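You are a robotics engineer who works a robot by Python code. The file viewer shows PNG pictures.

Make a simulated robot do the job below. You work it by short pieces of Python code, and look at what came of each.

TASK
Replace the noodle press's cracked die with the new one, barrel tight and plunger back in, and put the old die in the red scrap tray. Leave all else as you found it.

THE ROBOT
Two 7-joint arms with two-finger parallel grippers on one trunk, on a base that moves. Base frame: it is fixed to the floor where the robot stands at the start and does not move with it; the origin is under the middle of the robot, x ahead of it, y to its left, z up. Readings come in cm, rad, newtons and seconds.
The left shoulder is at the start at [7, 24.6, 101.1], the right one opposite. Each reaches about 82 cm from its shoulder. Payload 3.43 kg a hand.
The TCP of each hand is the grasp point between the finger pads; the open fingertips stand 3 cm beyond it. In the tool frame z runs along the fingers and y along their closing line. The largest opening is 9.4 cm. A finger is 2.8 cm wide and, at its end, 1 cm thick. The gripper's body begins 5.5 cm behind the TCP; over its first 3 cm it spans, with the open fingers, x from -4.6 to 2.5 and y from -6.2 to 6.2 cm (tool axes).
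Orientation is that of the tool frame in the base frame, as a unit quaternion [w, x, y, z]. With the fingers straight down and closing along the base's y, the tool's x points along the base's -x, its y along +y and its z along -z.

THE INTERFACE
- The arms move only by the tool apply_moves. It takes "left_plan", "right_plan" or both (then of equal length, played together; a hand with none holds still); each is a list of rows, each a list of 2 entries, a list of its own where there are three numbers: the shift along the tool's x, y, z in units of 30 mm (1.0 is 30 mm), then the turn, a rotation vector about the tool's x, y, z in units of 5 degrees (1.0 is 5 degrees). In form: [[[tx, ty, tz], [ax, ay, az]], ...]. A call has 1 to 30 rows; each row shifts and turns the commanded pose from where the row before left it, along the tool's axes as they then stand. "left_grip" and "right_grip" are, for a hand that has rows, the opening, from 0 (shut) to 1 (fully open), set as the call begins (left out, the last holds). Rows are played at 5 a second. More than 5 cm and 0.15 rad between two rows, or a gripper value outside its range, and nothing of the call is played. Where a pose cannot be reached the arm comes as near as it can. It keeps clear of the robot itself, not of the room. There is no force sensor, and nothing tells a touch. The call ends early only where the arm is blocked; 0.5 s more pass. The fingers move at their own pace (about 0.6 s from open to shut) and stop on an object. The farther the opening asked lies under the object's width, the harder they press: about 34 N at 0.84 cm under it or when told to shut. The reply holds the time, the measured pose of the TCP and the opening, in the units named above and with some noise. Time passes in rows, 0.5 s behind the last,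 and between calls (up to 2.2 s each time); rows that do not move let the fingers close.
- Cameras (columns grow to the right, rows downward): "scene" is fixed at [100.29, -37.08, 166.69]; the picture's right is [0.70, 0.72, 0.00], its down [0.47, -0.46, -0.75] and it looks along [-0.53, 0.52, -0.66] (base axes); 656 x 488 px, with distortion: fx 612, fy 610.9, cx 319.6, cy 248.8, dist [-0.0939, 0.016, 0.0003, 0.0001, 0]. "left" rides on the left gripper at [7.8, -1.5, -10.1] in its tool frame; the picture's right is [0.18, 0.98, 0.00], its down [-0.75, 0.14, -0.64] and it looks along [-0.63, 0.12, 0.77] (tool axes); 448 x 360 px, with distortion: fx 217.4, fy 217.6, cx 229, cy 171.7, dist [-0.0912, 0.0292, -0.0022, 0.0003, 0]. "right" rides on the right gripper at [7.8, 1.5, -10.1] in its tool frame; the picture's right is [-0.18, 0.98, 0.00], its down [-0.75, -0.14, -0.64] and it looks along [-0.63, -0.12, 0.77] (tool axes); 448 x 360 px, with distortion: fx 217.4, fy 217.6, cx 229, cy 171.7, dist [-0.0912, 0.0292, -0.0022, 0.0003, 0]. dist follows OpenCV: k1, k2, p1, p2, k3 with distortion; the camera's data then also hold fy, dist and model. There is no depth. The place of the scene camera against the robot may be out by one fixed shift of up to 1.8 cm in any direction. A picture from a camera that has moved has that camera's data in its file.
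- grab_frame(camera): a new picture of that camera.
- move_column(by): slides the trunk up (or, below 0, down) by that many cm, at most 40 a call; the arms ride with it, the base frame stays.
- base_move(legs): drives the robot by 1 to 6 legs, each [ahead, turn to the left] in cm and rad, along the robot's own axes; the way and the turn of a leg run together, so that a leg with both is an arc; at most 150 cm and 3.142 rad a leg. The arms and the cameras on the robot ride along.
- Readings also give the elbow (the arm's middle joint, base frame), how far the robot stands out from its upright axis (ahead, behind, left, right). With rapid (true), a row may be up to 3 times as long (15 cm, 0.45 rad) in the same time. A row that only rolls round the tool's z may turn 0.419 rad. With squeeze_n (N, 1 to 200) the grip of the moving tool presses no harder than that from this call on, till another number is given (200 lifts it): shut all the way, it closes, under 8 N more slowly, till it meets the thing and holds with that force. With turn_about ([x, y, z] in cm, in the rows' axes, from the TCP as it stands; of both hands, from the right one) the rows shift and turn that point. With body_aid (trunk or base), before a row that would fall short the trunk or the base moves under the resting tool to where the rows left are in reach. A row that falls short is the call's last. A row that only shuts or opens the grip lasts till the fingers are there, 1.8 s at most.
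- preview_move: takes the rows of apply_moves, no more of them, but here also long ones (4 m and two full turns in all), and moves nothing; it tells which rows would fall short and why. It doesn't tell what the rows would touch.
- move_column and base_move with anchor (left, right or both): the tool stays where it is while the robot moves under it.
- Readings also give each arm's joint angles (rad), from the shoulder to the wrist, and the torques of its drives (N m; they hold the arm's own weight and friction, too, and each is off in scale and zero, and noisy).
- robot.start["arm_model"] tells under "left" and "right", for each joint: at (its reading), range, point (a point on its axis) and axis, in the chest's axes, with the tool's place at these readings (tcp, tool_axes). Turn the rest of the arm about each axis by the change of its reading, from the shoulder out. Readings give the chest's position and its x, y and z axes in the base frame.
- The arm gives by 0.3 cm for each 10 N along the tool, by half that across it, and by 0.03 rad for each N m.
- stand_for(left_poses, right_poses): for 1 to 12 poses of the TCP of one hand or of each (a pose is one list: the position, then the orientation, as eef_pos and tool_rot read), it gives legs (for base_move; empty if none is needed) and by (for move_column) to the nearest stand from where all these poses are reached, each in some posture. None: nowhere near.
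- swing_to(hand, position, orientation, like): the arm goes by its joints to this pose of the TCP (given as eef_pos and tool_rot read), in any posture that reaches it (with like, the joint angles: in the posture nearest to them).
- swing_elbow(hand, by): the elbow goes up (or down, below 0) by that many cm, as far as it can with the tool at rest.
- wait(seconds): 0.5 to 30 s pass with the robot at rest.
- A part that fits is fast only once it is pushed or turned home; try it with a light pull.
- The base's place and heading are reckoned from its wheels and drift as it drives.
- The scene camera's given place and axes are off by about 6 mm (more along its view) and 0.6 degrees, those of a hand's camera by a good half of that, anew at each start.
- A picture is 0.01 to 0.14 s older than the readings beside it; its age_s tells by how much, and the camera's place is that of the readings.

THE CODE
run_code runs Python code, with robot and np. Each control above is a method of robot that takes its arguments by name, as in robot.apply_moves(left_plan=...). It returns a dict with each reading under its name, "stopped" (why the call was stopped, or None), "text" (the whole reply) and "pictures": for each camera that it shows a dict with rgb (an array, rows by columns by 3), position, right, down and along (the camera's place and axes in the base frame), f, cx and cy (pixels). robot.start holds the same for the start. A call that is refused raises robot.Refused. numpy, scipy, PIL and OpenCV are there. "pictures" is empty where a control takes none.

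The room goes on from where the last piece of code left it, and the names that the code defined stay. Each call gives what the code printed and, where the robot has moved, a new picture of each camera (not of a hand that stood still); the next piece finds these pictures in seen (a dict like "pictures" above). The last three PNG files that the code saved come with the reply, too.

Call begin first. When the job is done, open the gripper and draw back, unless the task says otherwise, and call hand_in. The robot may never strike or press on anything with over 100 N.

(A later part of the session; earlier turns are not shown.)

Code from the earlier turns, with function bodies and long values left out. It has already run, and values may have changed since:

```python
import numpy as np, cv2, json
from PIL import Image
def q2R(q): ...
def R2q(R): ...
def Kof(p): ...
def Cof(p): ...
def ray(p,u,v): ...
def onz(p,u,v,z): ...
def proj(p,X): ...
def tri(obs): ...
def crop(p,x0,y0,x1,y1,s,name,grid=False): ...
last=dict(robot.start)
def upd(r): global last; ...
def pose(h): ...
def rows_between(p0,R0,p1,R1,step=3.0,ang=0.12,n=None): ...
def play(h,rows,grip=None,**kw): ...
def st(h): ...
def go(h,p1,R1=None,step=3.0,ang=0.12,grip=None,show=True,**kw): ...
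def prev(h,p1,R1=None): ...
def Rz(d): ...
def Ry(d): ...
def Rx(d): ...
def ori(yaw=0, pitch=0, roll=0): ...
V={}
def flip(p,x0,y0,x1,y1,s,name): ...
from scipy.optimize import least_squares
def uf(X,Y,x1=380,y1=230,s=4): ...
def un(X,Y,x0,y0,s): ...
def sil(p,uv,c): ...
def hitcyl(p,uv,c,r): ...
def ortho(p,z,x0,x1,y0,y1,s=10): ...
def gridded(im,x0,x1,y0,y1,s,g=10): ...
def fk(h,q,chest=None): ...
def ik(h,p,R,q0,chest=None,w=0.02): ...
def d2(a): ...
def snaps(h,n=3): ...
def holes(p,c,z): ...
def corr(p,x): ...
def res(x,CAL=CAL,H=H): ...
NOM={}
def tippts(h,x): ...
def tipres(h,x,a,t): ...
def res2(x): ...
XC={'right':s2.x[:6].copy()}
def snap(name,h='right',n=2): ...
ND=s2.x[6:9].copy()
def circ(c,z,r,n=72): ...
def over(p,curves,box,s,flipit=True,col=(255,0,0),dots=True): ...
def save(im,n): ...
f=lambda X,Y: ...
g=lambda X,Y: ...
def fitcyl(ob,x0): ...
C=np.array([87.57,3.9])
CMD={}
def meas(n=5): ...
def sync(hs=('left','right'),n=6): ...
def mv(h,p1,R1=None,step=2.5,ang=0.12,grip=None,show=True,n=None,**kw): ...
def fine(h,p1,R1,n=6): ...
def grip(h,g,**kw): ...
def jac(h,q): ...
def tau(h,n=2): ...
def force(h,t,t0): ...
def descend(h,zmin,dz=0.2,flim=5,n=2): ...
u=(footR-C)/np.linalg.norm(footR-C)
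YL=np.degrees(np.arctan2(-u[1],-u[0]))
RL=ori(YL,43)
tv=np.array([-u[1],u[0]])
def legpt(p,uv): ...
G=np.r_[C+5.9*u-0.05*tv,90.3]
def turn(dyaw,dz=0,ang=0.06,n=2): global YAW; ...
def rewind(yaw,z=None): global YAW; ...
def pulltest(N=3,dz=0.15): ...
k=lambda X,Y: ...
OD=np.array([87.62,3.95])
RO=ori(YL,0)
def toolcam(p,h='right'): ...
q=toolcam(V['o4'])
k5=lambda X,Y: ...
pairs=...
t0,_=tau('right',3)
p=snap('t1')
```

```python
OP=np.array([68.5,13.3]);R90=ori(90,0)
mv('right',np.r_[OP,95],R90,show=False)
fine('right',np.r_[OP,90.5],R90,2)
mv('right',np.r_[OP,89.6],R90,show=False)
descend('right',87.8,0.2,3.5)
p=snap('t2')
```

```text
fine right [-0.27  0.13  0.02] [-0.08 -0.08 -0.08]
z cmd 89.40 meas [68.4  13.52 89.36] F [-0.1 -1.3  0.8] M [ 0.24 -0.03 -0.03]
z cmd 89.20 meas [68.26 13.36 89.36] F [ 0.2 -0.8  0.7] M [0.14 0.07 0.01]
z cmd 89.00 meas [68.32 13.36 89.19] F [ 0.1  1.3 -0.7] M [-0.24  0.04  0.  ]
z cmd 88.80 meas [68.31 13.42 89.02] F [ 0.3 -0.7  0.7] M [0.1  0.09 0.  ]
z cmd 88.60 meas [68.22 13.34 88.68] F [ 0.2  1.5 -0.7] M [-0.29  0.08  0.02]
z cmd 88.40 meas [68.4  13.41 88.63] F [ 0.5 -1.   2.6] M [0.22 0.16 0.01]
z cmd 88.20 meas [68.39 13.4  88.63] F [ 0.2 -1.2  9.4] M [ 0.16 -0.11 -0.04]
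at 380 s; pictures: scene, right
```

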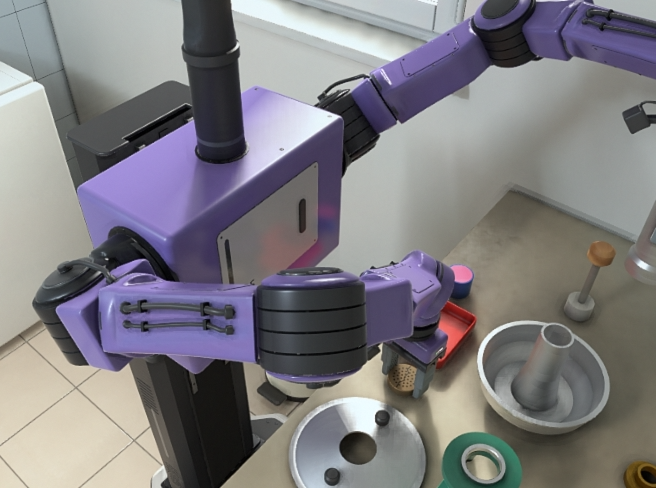

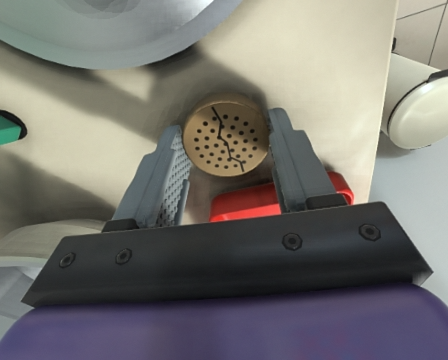

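```python
mv('right',CMD['right'][0]+[0,0,0.2],show=False)
OD_PUT=pose('right')
grip('right',0.75)
mv('right',np.r_[OP,96],R90,step=1.5,show=False)
p=snap('t3')
mv('right',[72,10,105],R90,show=False)
mv('right',np.r_[OD,105],RO,show=False)
p=snap('n2')
mv('right',np.r_[OD,101],RO,show=False)
p=snap('n3')
cn=[circ(OD,96.25,2.75),circ(OD,96.25,2.1)]
save(np.hstack([over(V[k],cn,(160,60,300,190),5) for k in('n2','n3')]),'a.png')
mv('right',np.r_[OD,105],RO,show=False)
mv('right',[80,-15,103],RO,show=False)
fine('right',np.r_[ND[:2],92],RO,2)
p=snap('d1')
def die_tool(p,z0):
    q=toolcam(p);z=z0;c=np.zeros(2)
    for i in range(4):
        o,c=holes(q,c,z)
        rr=np.sort(np.hypot(*(o[:,2:4]-c).T))[-18:].mean()
        z=q['position'][2]+(z-q['position'][2])*1.77/rr
    o,c=holes(q,c,z)
    return np.r_[c,z].round(3),len(o)
print(die_tool(p,5.1))
```

```text
right width 7.0 [68.36 13.34 88.49] tau [11.03, 3.31, 6.83, -2.32, 0.15, -0.02, -0.08]
fine right [-0.31 -0.12  0.18] [-0.03 -0.16  0.34]
(array([-0.054, -0.015,  5.036]), 38)
at 394 s; pictures: scene, right, a.png
```

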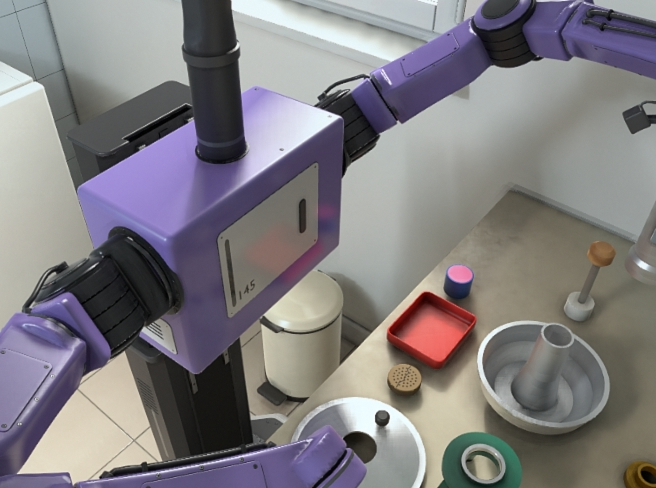

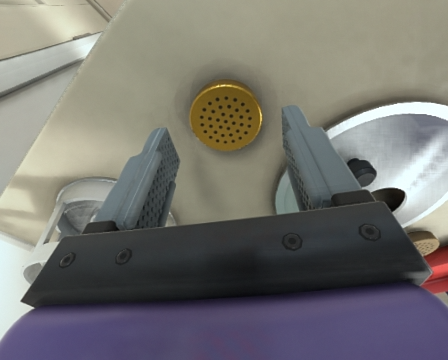

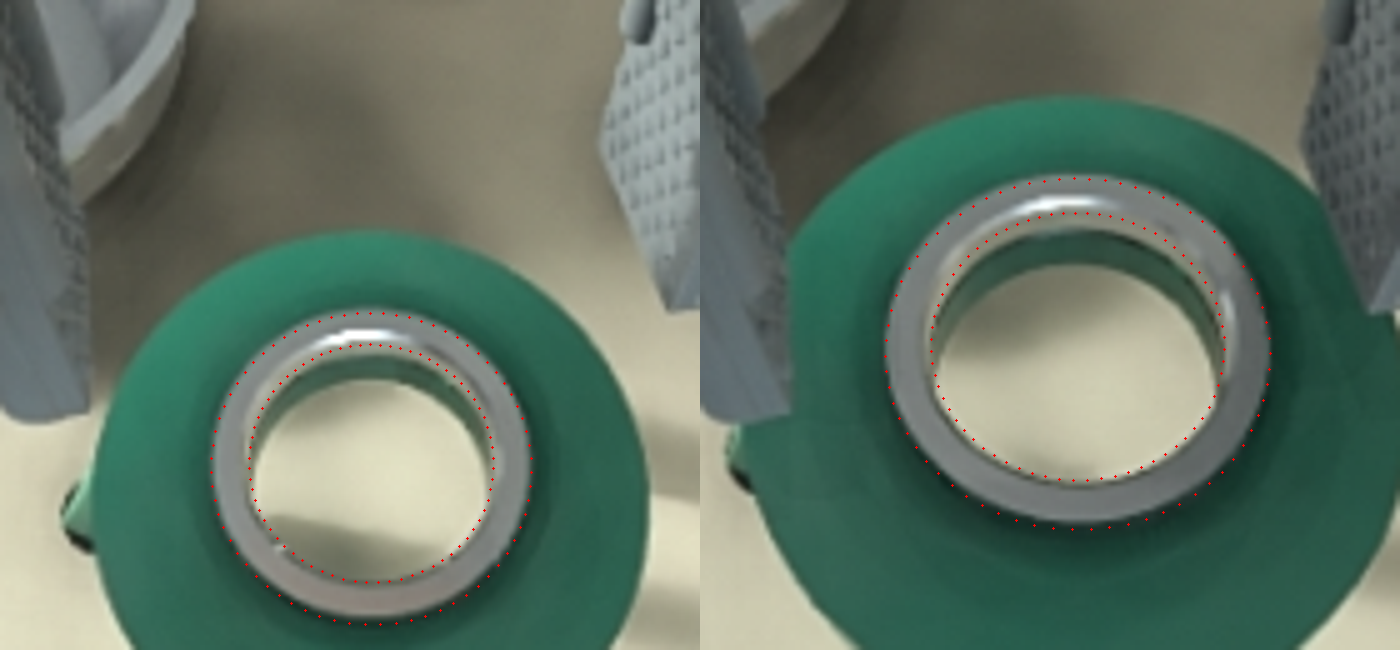

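```python
mv('right',CMD['right'][0]-[0,0,3.1],RO,step=0.8)
p=snap('d2');print(die_tool(p,1.9))
print('old in hand',die_tool(V['o5'],1.9),die_tool(V['o6'],1.9))
save(np.hstack([over(V[k],[],(130,60,330,220),4) for k in('o5','d2')]),'a.png')
```

```text
right at [ 79.57 -17.1   89.03] err [ 0.01 -0.01  0.13] [0.  0.  0.3] w 7.0 q [2.131, 1.033, 0.705, 2.283, -1.229, -1.309, 0.489] tau [9.99, -3.02, 6.69, 0.42, 0.02, 0.07, -0.02]
(array([1.435, 0.427, 0.396]), 47)
old in hand (array([0.054, 0.038, 1.74 ]), 44) (array([0.068, 0.043, 1.717]), 44)
at 395 s; pictures: scene, right, a.png
```

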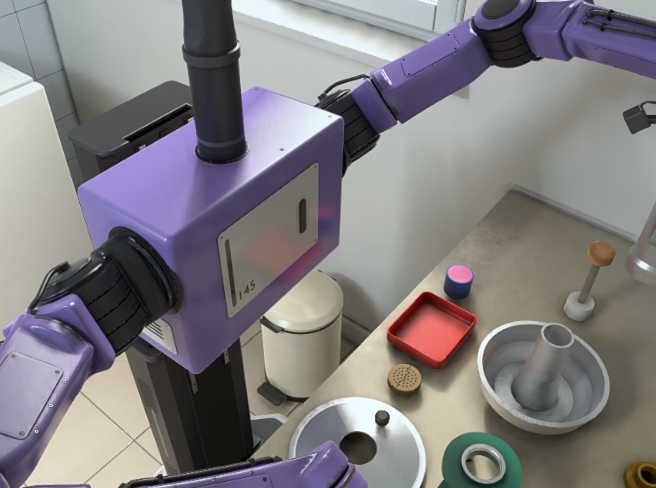

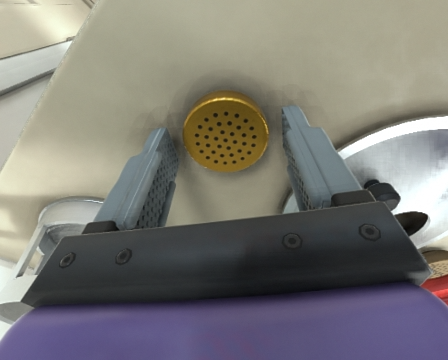

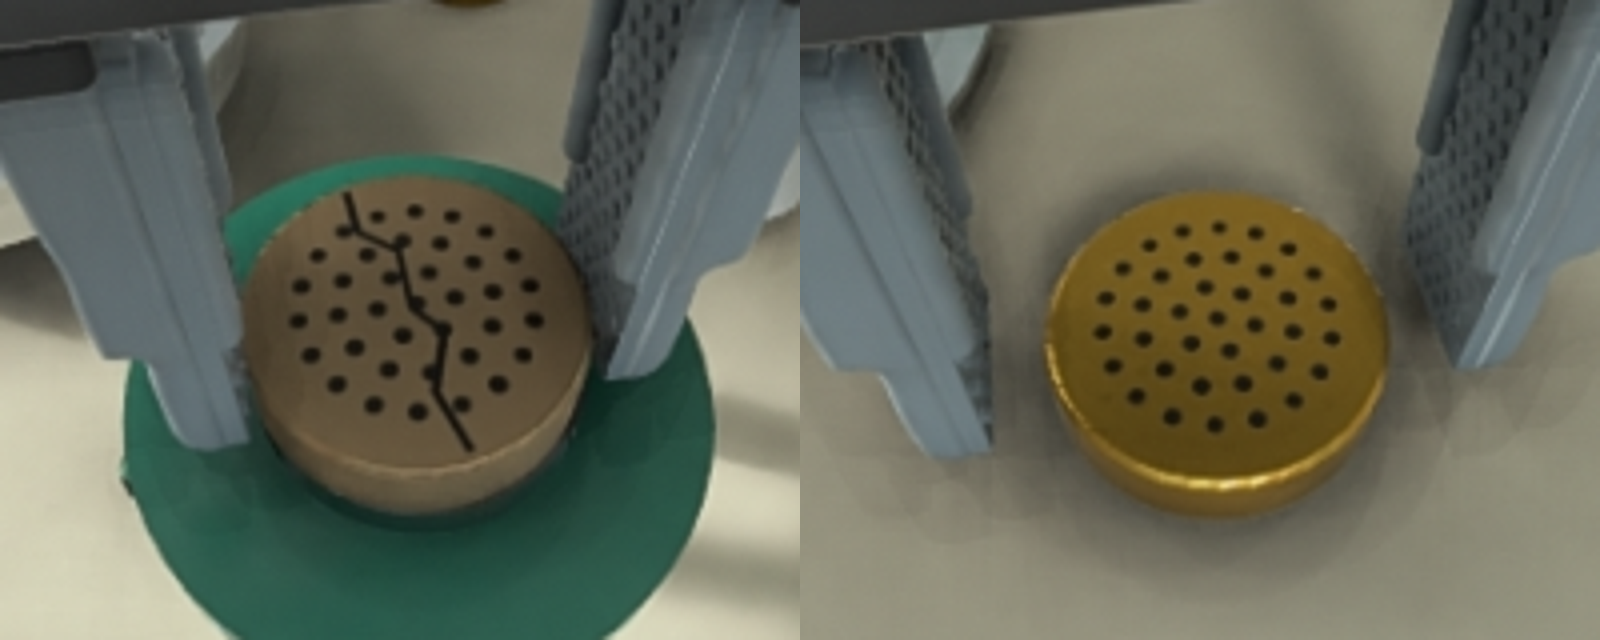

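```python
mv('right',CMD['right'][0]-[0,0,0.3],RO,show=False)
grip('right',0.0,squeeze_n=20)
p=snap('d3')
mv('right',CMD['right'][0]+[0,0,4],RO,step=1)
p=snap('d4')
def die_tool(p,z0,c0=(0,0)):
    q=toolcam(p);z=z0;c=np.array(c0,float)
    for i in range(4):
        o,c=holes(q,c,z)
        gl=np.array([p['rgb'][int(round(v)),int(round(u)),0] for u,v in o[:,:2]])
        o=o[np.argsort(gl)[:37]];c=o[:,2:4].mean(0)
        rr=np.sort(np.hypot(*(o[:,2:4]-c).T))[-18:]
        z=q['position'][2]+(z-q['position'][2])*1.77/rr.mean()
    return np.r_[c,z].round(3),rr.std().round(3)
print(die_tool(V['d2'],2),die_tool(V['d3'],1.9),die_tool(V['d4'],1.9))
save(np.hstack([over(V[k],[],(130,60,330,220),4) for k in('o6','d4')]),'a.png')
```

```text
right width 5.3 [ 79.62 -16.89  88.72] tau [10.02, -3.0, 6.28, 0.51, 0.06, 0.09, -0.04]
right at [ 79.49 -16.99  92.81] err [-0.07  0.1   0.21] [-0.1 -0.1  0.3] w 5.3 q [2.232, 1.068, 0.733, 2.311, -1.096, -1.414, 0.492] tau [10.07, -4.45, 7.59, -0.72, 0.05, 0.08, -0.06]
(array([ 0.042, -0.043,  2.333]), np.float64(0.009)) (array([ 0.059, -0.018,  1.937]), np.float64(0.007)) (array([ 0.058, -0.019,  1.939]), np.float64(0.009))
at 399 s; pictures: scene, right, a.png
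```

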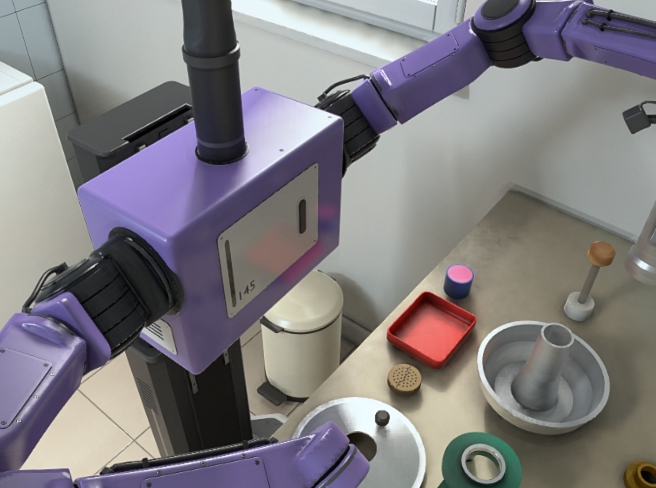

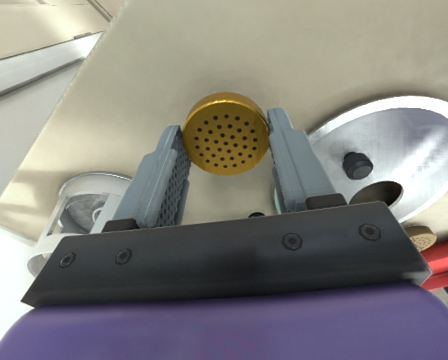

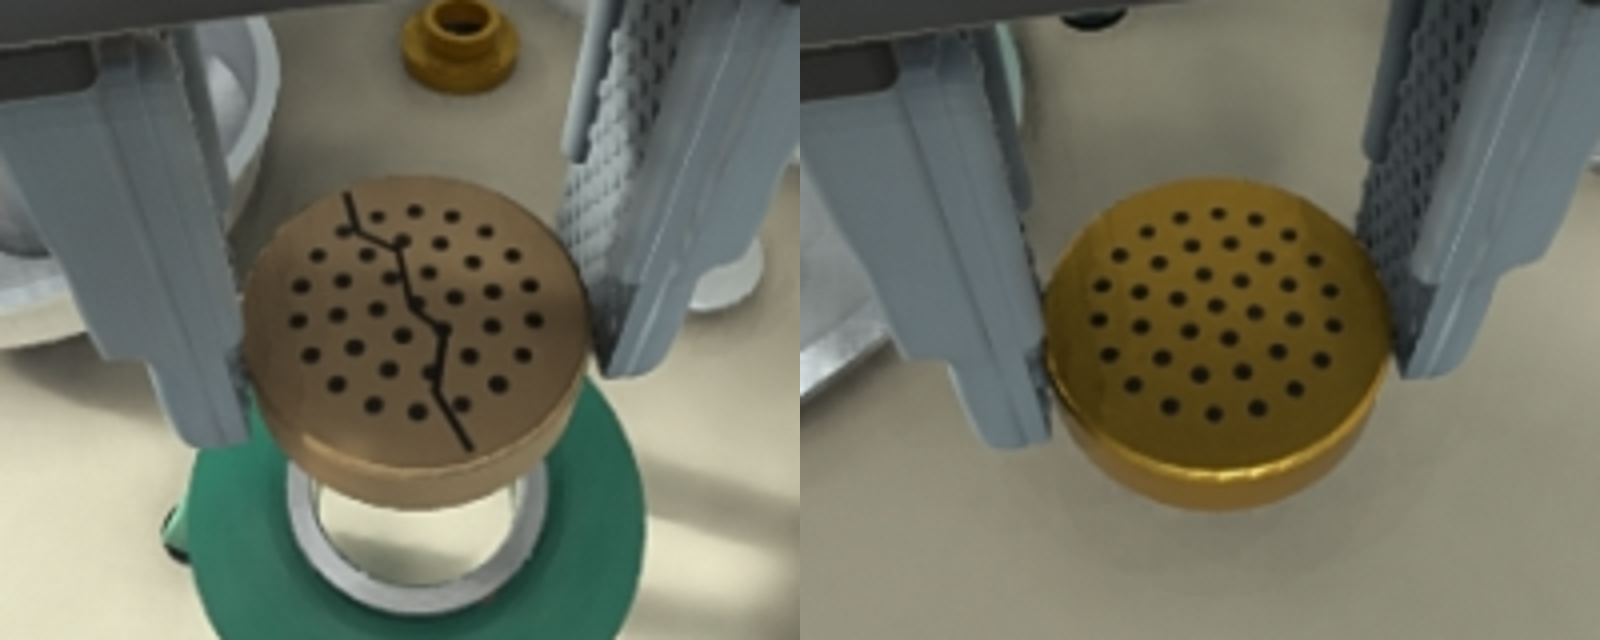

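```python
from scipy.ndimage import map_coordinates
def ringfit(q,c,z,angs,r=5.05,fixz=False,w=0.6):
    im=q['rgb'].astype(float); gch=(im[:,:,1]-im[:,:,0])/(im.sum(2)+1)
    c=np.array(c,float)
    for it in range(3):
        pts=[]
        for a in np.radians(angs):
            rr=np.linspace(r-w,r+w,41);P=np.c_[c[0]+rr*np.cos(a),c[1]+rr*np.sin(a),np.full(41,z)]
            uv=proj(q,P);v=map_coordinates(gch,[uv[:,1],uv[:,0]],order=1)
            if v[:6].mean()<0.12 or v[-4:].mean()>0.06: continue
            th=(v[:10].mean()+v[-4:].mean())/2;i=np.nonzero(v>th)[0][-1]
            fr=(v[i]-th)/(v[i]-v[i+1]);pts.append(uv[i]+fr*(uv[i+1]-uv[i]))
        def f(x):
            zz=z if fixz else x[2]
            return [np.linalg.norm(onz(q,*uv,zz)[:2]-x[:2])-r for uv in pts]
        s=least_squares(f,[c[0],c[1],z],loss='soft_l1',f_scale=0.03);c=s.x[:2]
        if not fixz: z=s.x[2]
    return np.r_[c,z].round(3),len(pts),np.std(s.fun).round(3)
ANG=list(range(-100,-30,4))+list(range(30,101,4))+list(range(-30,30,4))+list(range(150,211,4))
print('seated ref',ringfit(toolcam(V['o5']),(0,0),4.0,ANG), ringfit(toolcam(V['o6']),(0,0),9.2,ANG))
mv('right',[80,-15,103],RO,show=False)
mv('right',np.r_[OD,104],RO,show=False)
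mv('right',np.r_[OD,101.2],RO,step=1)
p=snap('d5');print(ringfit(toolcam(p),(0,0),5.7,ANG),die_tool(p,1.9))
save(np.hstack([over(V[k],[],(130,20,330,220),4) for k in('o5','d5')]),'a.png')
```

```text
seated ref (array([-0.092, -0.093,  4.297]), 56, np.float64(0.038)) (array([-0.049, -0.099,  9.818]), 48, np.float64(0.056))
right at [ 87.24   3.99 101.21] err [-0.38  0.04  0.01] [-0.1 -0.1  0.3] w 5.3 q [2.135, 0.288, 1.038, 1.639, -0.602, -1.461, 0.515] tau [15.53, 1.38, 7.9, -4.01, 0.07, 0.08, -0.06]
(array([-0.086, -0.264,  6.303]), 43, np.float64(0.046)) (array([ 0.055, -0.02 ,  1.951]), np.float64(0.009))
at 404 s; pictures: scene, right, a.png
```

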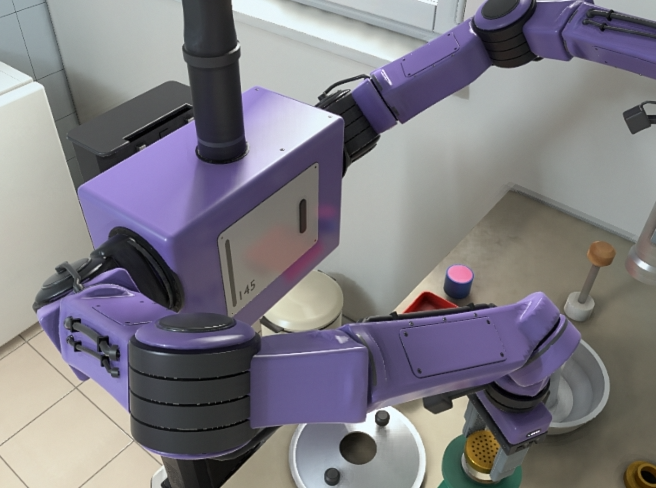

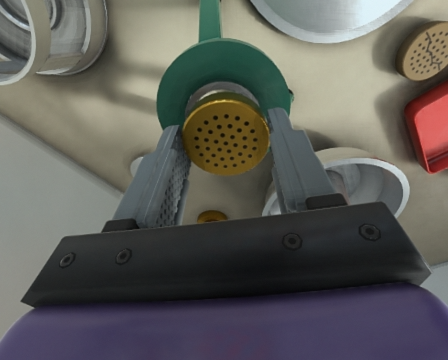

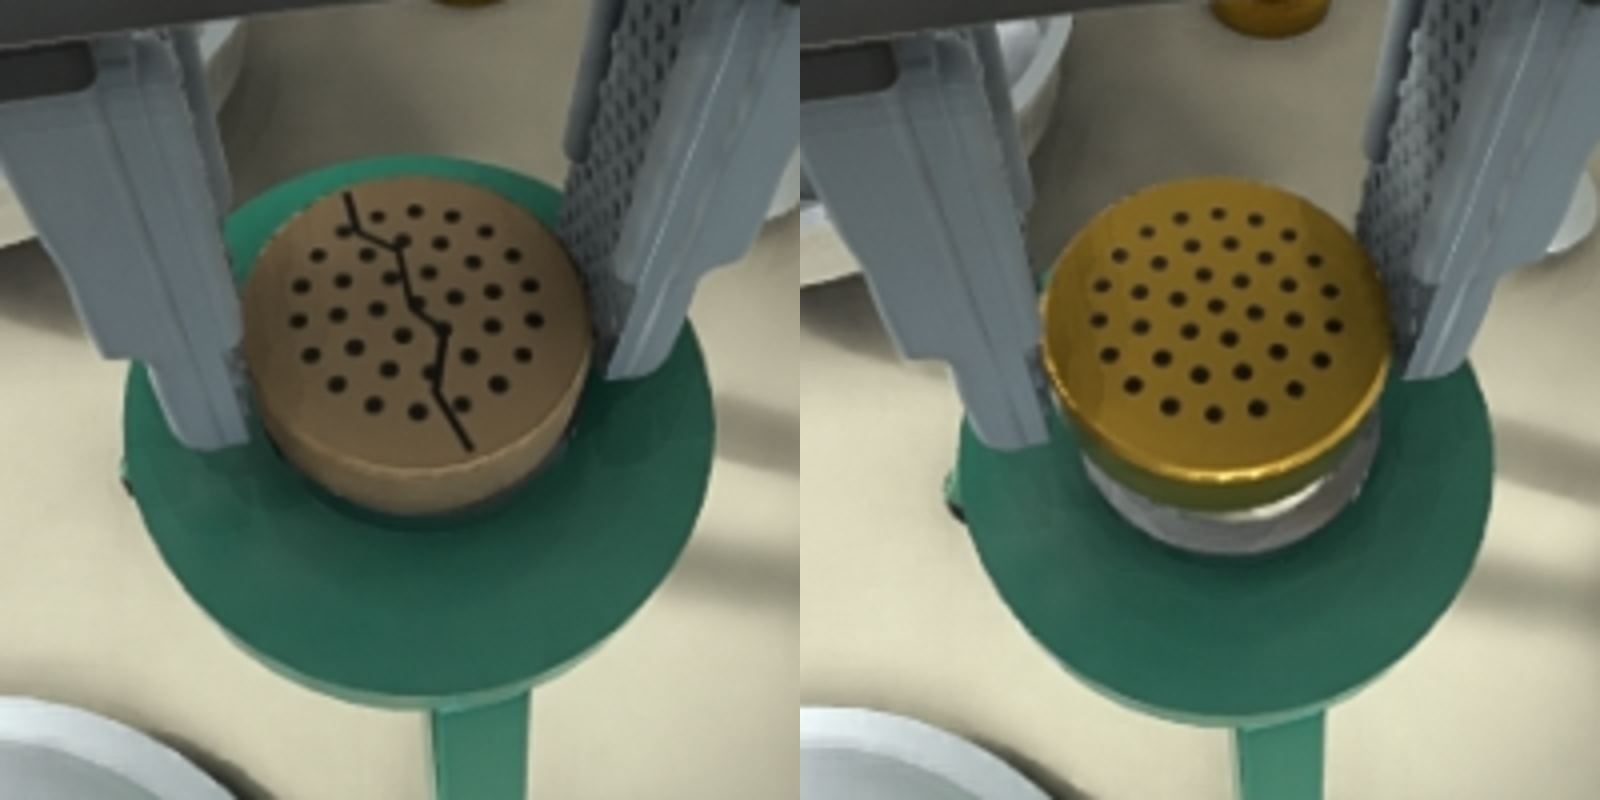

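```python
mv('right',CMD['right'][0]+RO@np.array([0.03,-0.2,1.0]),RO,step=0.5,show=False)
p=snap('d6');rf=ringfit(toolcam(p),(0,0),5.2,ANG);print(rf)
d=np.r_[rf[0][:2]-[-0.07,-0.07],0];print('corr',d)
if np.linalg.norm(d)>0.05 and np.linalg.norm(d)<0.4:
    mv('right',CMD['right'][0]+RO@d,RO,show=False)
    p=snap('d6');rf=ringfit(toolcam(p),(0,0),5.2,ANG);print(rf)
descend('right',98.8,0.15,4)
p=snap('d7');print(ringfit(toolcam(p),(0,0),4.3,ANG),die_tool(p,1.9))
save(np.hstack([over(V[k],[],(130,20,330,220),4) for k in('o5','d7')]),'a.png')
```

```text
(array([-0.192, -0.067,  5.331]), 43, np.float64(0.036))
corr [-0.122  0.003  0.   ]
(array([-0.037, -0.027,  5.327]), 43, np.float64(0.033))
z cmd 100.05 meas [ 87.65   4.   100.08] F [-0.1  0.2  0.5] M [-0.09  0.01 -0.03]
z cmd 99.90 meas [ 87.68   4.   100.12] F [-0.3 -0.   0.9] M [-0.07  0.   -0.01]
z cmd 99.75 meas [87.82  4.07 99.88] F [-0.6 -1.5  0.9] M [ 0.23 -0.06 -0.01]
z cmd 99.60 meas [87.62  4.11 99.66] F [-0.3 -1.2  0.9] M [ 0.18 -0.01 -0.01]
z cmd 99.45 meas [87.65  3.86 99.57] F [0.1 0.1 0.7] M [-0.08  0.06  0.01]
z cmd 99.30 meas [87.64  4.03 99.58] F [0.3 0.9 0.7] M [-0.15  0.13  0.01]
z cmd 99.15 meas [87.62  4.03 99.58] F [ 0.2 -2.6  6.2] M [ 0.32 -0.25 -0.  ]
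(array([-0.093,  0.031,  4.343]), 53, np.float64(0.037)) (array([ 0.056, -0.02 ,  1.949]), np.float64(0.009))
at 413 s; pictures: scene, right, a.png
```

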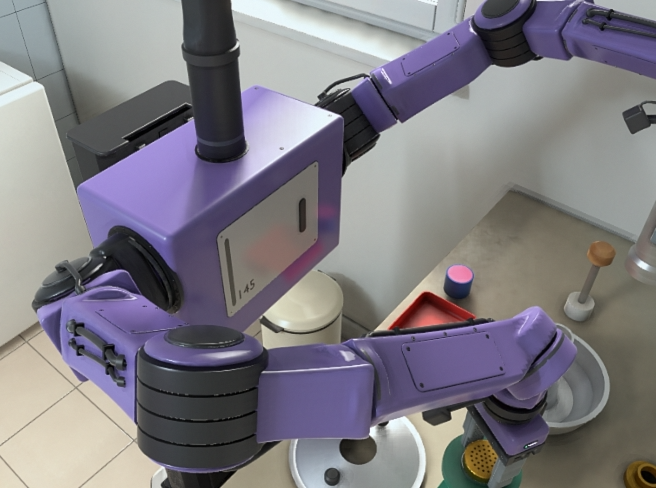

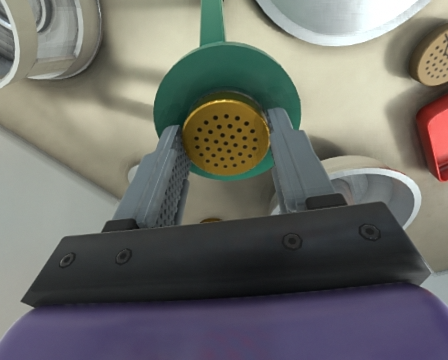

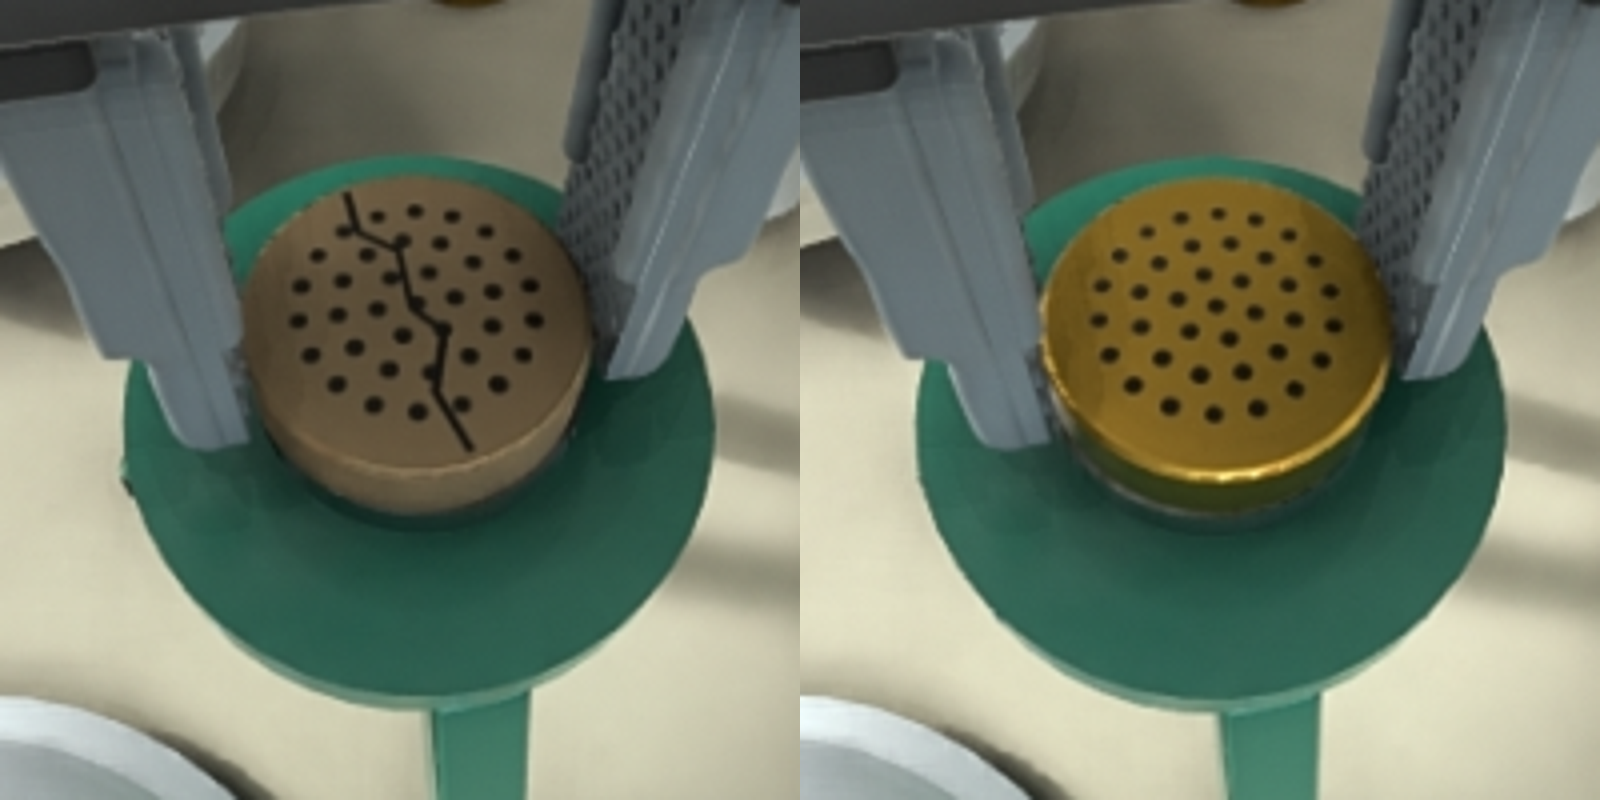

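```python
mv('right',CMD['right'][0]+[0,0,0.1],RO,show=False)
grip('right',0.78)
mv('right',CMD['right'][0]+[0,0,5.5],RO,step=1.2,show=False)
p=snap('d8');print(ringfit(toolcam(p),(0,0),9.6,list(range(0,360,5))),die_tool(p,7.4))
print('old',ringfit(toolcam(V['o3']),(0,0),9.6,list(range(0,360,5))))
mv('right',np.r_[C+7*u,105],ori(YL,20),show=False)
mv('right',np.r_[C+11.5*u,100],ori(YL,35),show=False)
p=snap('d9')
save(np.hstack([over(V[k],[],(170,70,300,200),4) for k in('o1','d9','d8')]),'a.png')
```

```text
right width 7.32 [87.66  4.06 99.33] tau [14.74, 1.75, 7.44, -3.36, 0.12, -0.01, -0.08]
(array([-0.029,  0.031, 10.015]), 69, np.float64(0.046)) (array([ 0.114, -0.039,  7.421]), np.float64(0.008))
old (array([-0.427,  0.164, 10.252]), 69, np.float64(0.036))
at 418 s; pictures: scene, right, a.png
```

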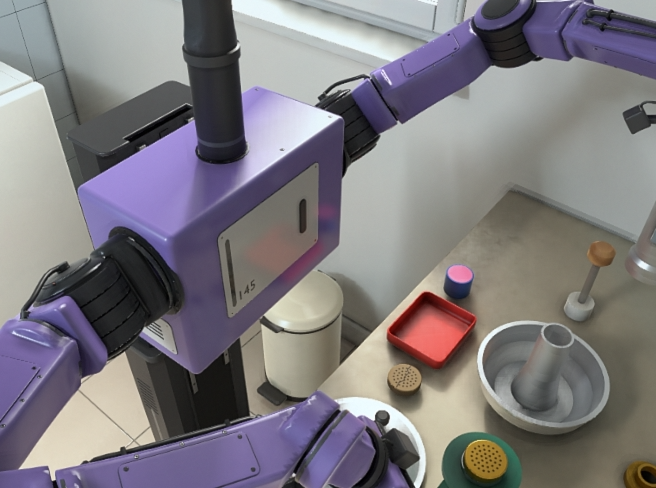

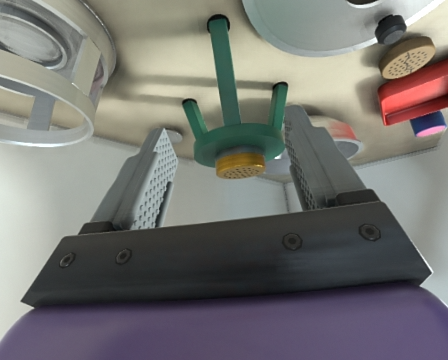

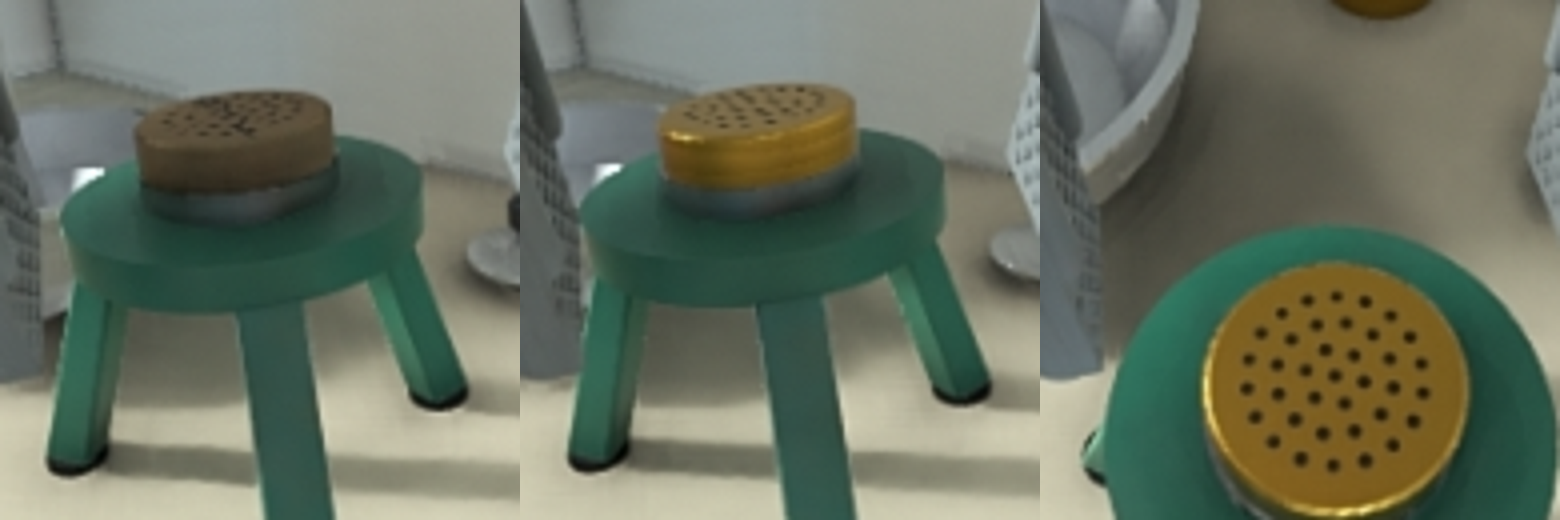

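```python
YAW=20;RB=ori(20,0)
mv('left',np.r_[C,119],RB,show=False)
fine('left',np.r_[C,111],RB,2)
mv('left',np.r_[C,108.3],RB,step=1)
pl=snap('e1','left');p=snap('e1r')
ANGL=list(range(-95,96,4))
for kk,z in (('b4',9.8),('b7',10.2),('b9',10.5),('b10',10.5),('b11',18.8),('e1',12.8)):
    print(kk,V[kk]['tcp'][0],ringfit(toolcam(V[kk],'left'),(0,0),z+0.3,ANGL,fixz=True,w=0.9))
save(np.hstack([over(V['b10'],[],(160,20,290,150),4),over(pl,[],(160,20,290,150),4),over(p,[],(170,90,300,220),4)]),'a.png')
```

```text
fine left [-0.06  0.02  0.07] [-0.02  0.11  0.15]
left at [ 87.55   3.87 108.5 ] err [-0.02 -0.03  0.2 ] [0.1 0.  0.1] w 5.49 q [2.269, 0.072, 1.033, 1.412, -0.314, -1.576, 1.707] tau [15.97, 4.71, 6.29, -6.73, 0.0, 0.15, 0.0]
b4 [ 87.52   3.89 105.31] (array([-0.304,  0.058, 10.1  ]), 43, np.float64(0.095))
b7 [ 87.47   3.91 105.74] (array([-0.226,  0.05 , 10.5  ]), 43, np.float64(0.103))
b9 [ 87.6    3.89 106.07] (array([-0.197,  0.06 , 10.8  ]), 43, np.float64(0.088))
b10 [ 87.53   3.86 105.96] (array([-0.23 ,  0.056, 10.8  ]), 43, np.float64(0.084))
b11 [ 87.53   4.02 114.27] (array([-0.443, -0.041, 19.1  ]), 42, np.float64(0.091))
e1 [ 87.55   3.87 108.5 ] (array([-0.199,  0.146, 13.1  ]), 40, np.float64(0.082))
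at 426 s; pictures: scene, left, a.png
```

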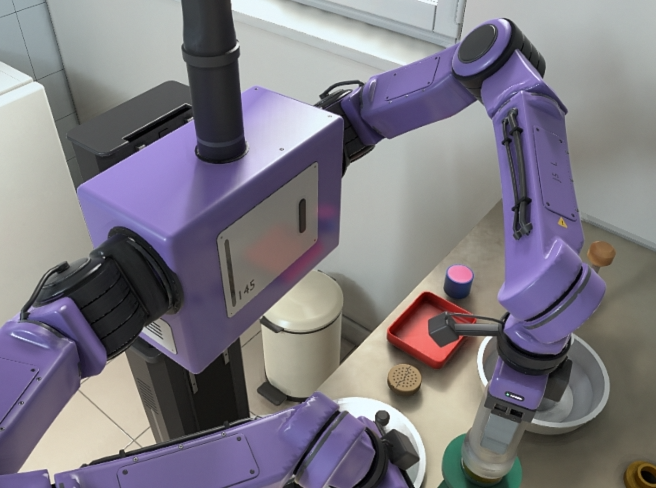

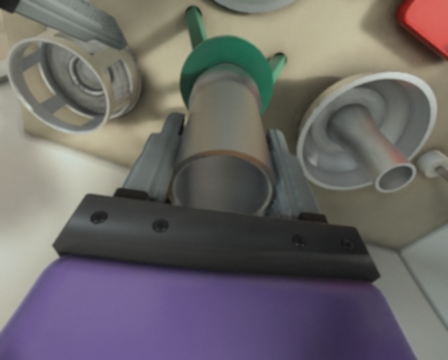

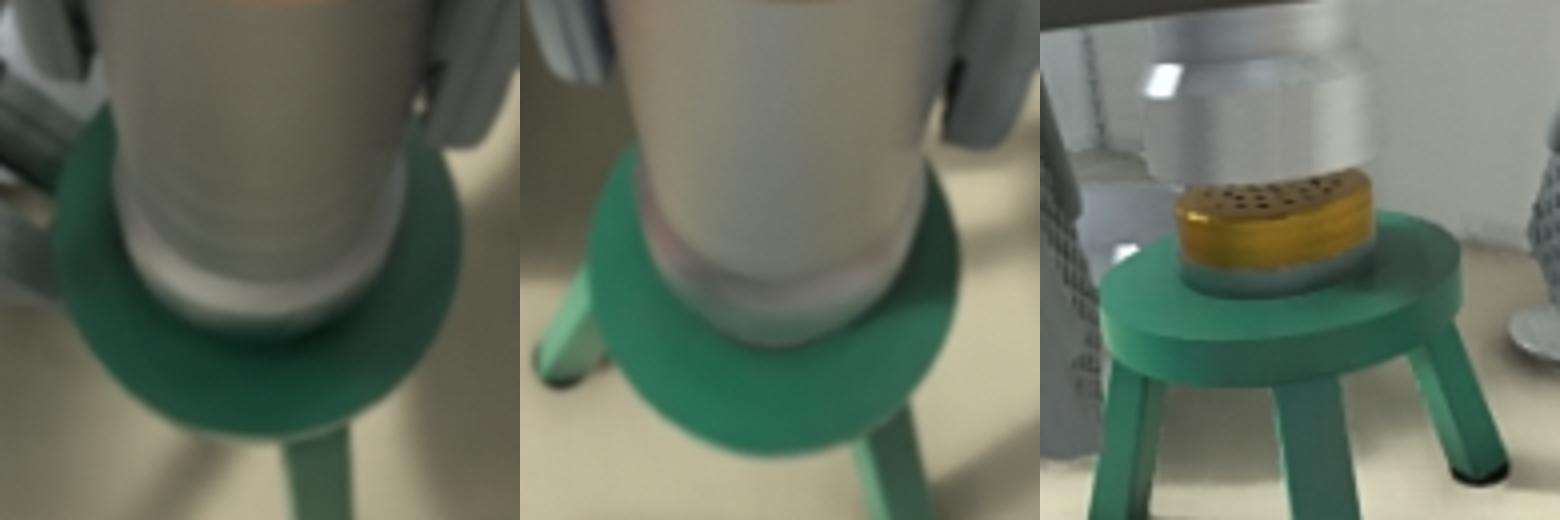

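```python
kk=lambda X,Y:uf(X-1040,Y,300,220,4)
p=V['e1r']
print('flare',np.round(sil(p,kk(1146,130),C),2),np.round(sil(p,kk(1372,115),C),2),'die',np.round(sil(p,kk(1177,232),C),2),np.round(sil(p,kk(1373,205),C),2))
mv('left',CMD['left'][0]+RB@np.array([0.02,0.07,0.6]),RB,show=False)
descend('left',105.2,0.2,4)
pl=snap('e2','left');p=snap('e2r')
save(np.hstack([over(pl,[],(160,20,290,150),4),over(p,[],(170,90,300,220),4)]),'a.png')
```

```text
flare [ 2.97 99.61] [ 2.93 99.27] die [ 2.59 96.76] [ 2.73 96.82]
z cmd 107.50 meas [ 87.54   3.94 107.48] F [ 0.8 -0.5 -0.3] M [ 0.08  0.17 -0.02]
z cmd 107.30 meas [ 87.57   3.96 107.37] F [-0.6  1.   0.2] M [-0.12 -0.01 -0.02]
z cmd 107.10 meas [ 87.38   3.86 107.23] F [0.8 1.  2.2] M [-0.28 -0.15 -0.01]
z cmd 106.90 meas [ 87.49   3.95 106.97] F [-1.4  1.8 -0.1] M [-0.4  -0.41  0.  ]
z cmd 106.70 meas [ 87.4    3.99 106.93] F [0.1 0.8 0.3] M [-0.14  0.13 -0.03]
z cmd 106.50 meas [ 87.47   3.87 106.54] F [-1.5  1.5  0.3] M [-0.33 -0.25  0.  ]
z cmd 106.30 meas [ 87.41   3.96 106.4 ] F [-0.7  1.2  0.3] M [-0.18 -0.05 -0.  ]
z cmd 106.10 meas [ 87.43   4.02 106.12] F [-0.2  0.7  0. ] M [-0.17 -0.02 -0.03]
z cmd 105.90 meas [ 87.62   3.92 106.04] F [ 3.3 -2.2  0. ] M [ 0.07  0.23 -0.02]
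z cmd 105.70 meas [ 87.62   3.92 106.04] F [2.3 0.6 4.3] M [-0.27  0.01 -0.02]
at 438 s; pictures: scene, left, a.png
```

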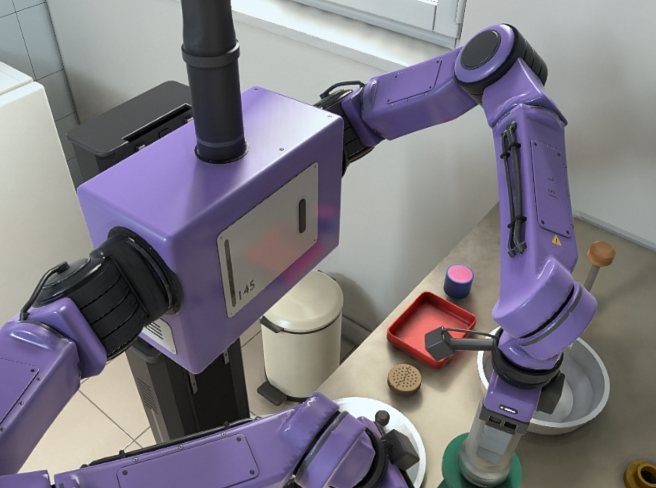

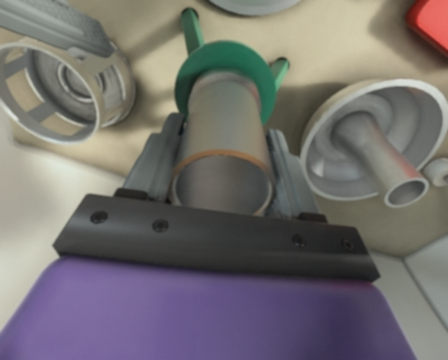

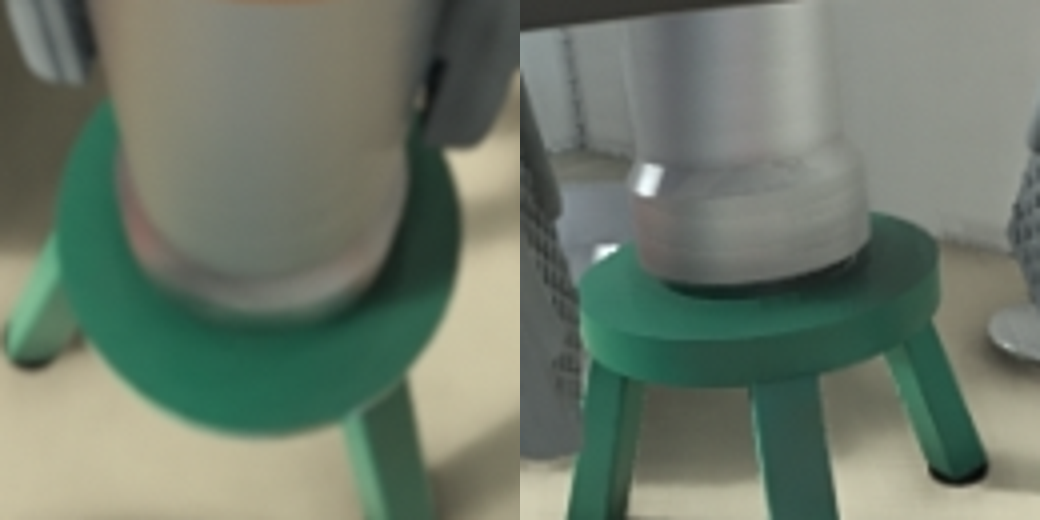

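```python
RHOLD=pose('right');TR0,_=tau('right',2)
mv('left',np.r_[C,CMD['left'][0][2]],show=False)
TOT=0
for i in range(11):
    if not turn(-20,-0.015,ang=0.1,n=1): break
    TOT+=20
    if abs(last['left_joint torques'][6])>0.3: break
p=snap('e3r')
save(np.hstack([over(V[k],[],(170,90,300,220),4) for k in('e2r','e3r')]),'a.png')
```

```text
yaw 0 lag -0.2 P [ 87.63   3.92 106.02] zc 105.68 t7 -0.03 Fr [-0.6 -1.4  0.8  0.1 -0.   0. ] rp [-0.01  0.    0.02] w 5.52 7.32 q7 1.407
yaw -20 lag -0.2 P [ 87.63   3.92 106.  ] zc 105.67 t7 -0.10 Fr [-0.2 -0.6  0.1  0.1 -0.   0. ] rp [-0.02  0.06  0.02] w 5.52 7.32 q7 1.121
yaw -40 lag -0.3 P [ 87.66   3.88 105.96] zc 105.65 t7 -0.08 Fr [ 0.1 -0.  -0.2  0.   0.   0. ] rp [-0.14  0.08  0.15] w 5.52 7.32 q7 0.831
yaw -60 lag -0.2 P [ 87.66   3.88 105.95] zc 105.64 t7 -0.09 Fr [-0.4 -1.   0.3  0.1 -0.1  0. ] rp [-0.12  0.13  0.14] w 5.52 7.32 q7 0.541
yaw -80 lag -0.2 P [ 87.66   3.88 105.93] zc 105.62 t7 -0.08 Fr [-0.3 -0.6  1.  -0.   0.1  0. ] rp [-0.09  0.08  0.14] w 5.52 7.32 q7 0.246
yaw -100 lag -0.3 P [ 87.66   3.88 105.91] zc 105.61 t7 -0.06 Fr [-0.1  0.1  0.6 -0.1  0.1  0. ] rp [-0.11  0.07  0.14] w 5.52 7.32 q7 -0.049
yaw -120 lag -0.3 P [ 87.47   3.93 105.96] zc 105.59 t7 -0.10 Fr [-1.1 -2.9  2.1  0.1  0.1  0.1] rp [0.03 0.16 0.07] w 5.52 7.32 q7 -0.34
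yaw -140 lag -0.2 P [ 87.49   3.93 105.94] zc 105.58 t7 -0.01 Fr [ 0.3  0.3  0.1 -0.   0.1  0. ] rp [0.   0.13 0.08] w 5.52 7.32 q7 -0.658
yaw -160 lag -0.0 P [ 87.49   3.93 105.92] zc 105.56 t7 -0.06 Fr [-0.5 -1.1  0.7  0.1 -0.   0. ] rp [0.   0.15 0.08] w 5.52 7.32 q7 -0.956
yaw -180 lag -0.1 P [ 87.49   3.93 105.91] zc 105.55 t7 -0.09 Fr [ 1.2  1.8 -0.7 -0.2  0.1  0. ] rp [-0.05  0.03 -0.01] w 5.52 7.32 q7 -1.25
yaw -200 lag -0.2 P [ 87.57   3.93 105.92] zc 105.53 t7 -0.06 Fr [-0.4 -2.   1.1  0.2  0.   0.1] rp [-0.01  0.05 -0.01] w 5.52 7.32 q7 -1.536
at 452 s; pictures: scene, left, a.png
```

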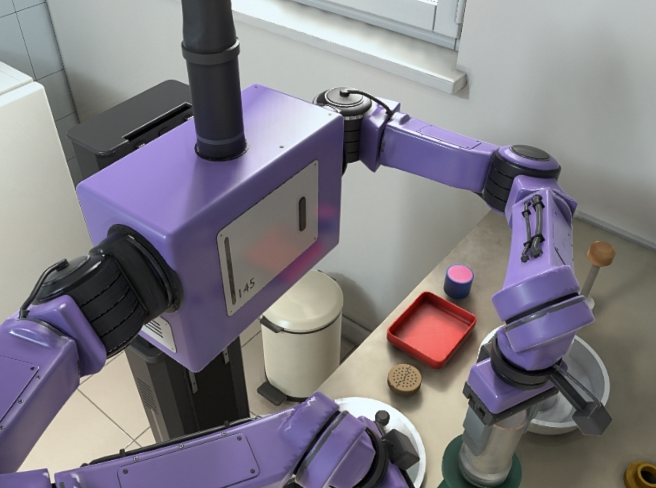

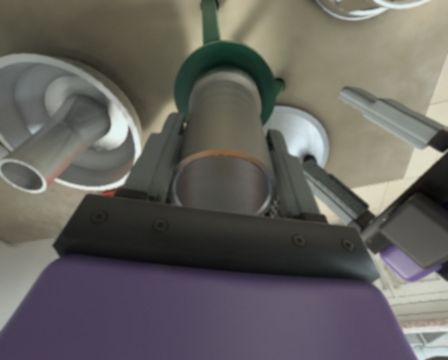

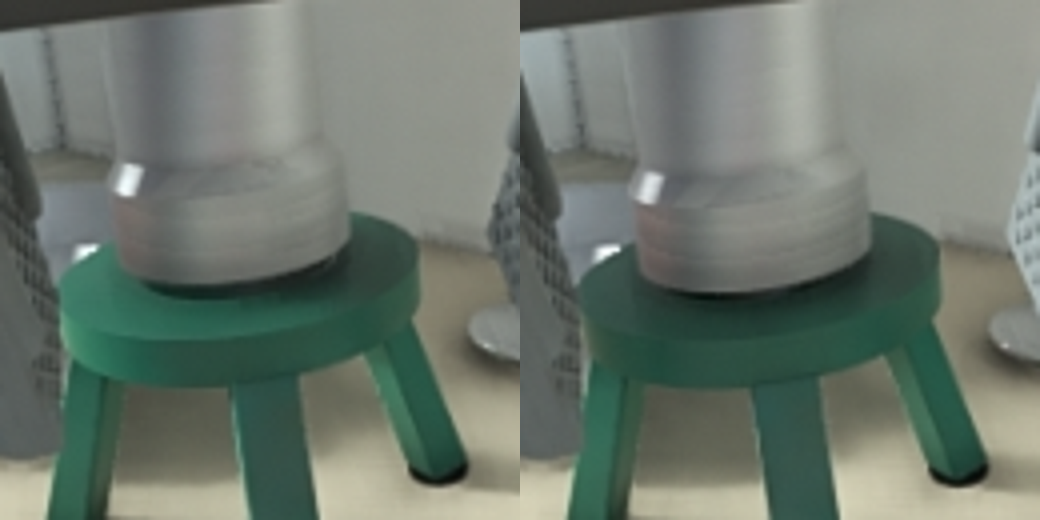

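```python
mv('left',CMD['left'][0]+[0,0,0.15],show=False)
mv('right',G-6*RL[:,2],RL,grip=0.42,step=1.5,show=False)
fine('right',G-3*RL[:,2],RL,2)
mv('right',G,RL,step=1.0)
p=snap('g5');print('leg',[legpt(p,uv) for uv in []], (pose('right')[0]-G)[:2]@tv)
save(np.hstack([over(V[k],[],(150,30,310,220),3) for k in('g3','g5')]),'a.png')
```

```text
fine right [-0.11 -0.02  0.01] [ 0.27  0.02 -0.26]
right at [85.24 -1.56 90.53] err [ 0.09 -0.08  0.23] [ 0.2  0.  -0.2] w 3.9 q [1.787, 0.949, 0.97, 2.192, -1.965, -0.511, 0.642] tau [11.14, -0.69, 7.97, 1.05, -0.12, 0.55, -0.02]
leg [] 0.11655963189440631
at 459 s; pictures: scene, right, a.png
```

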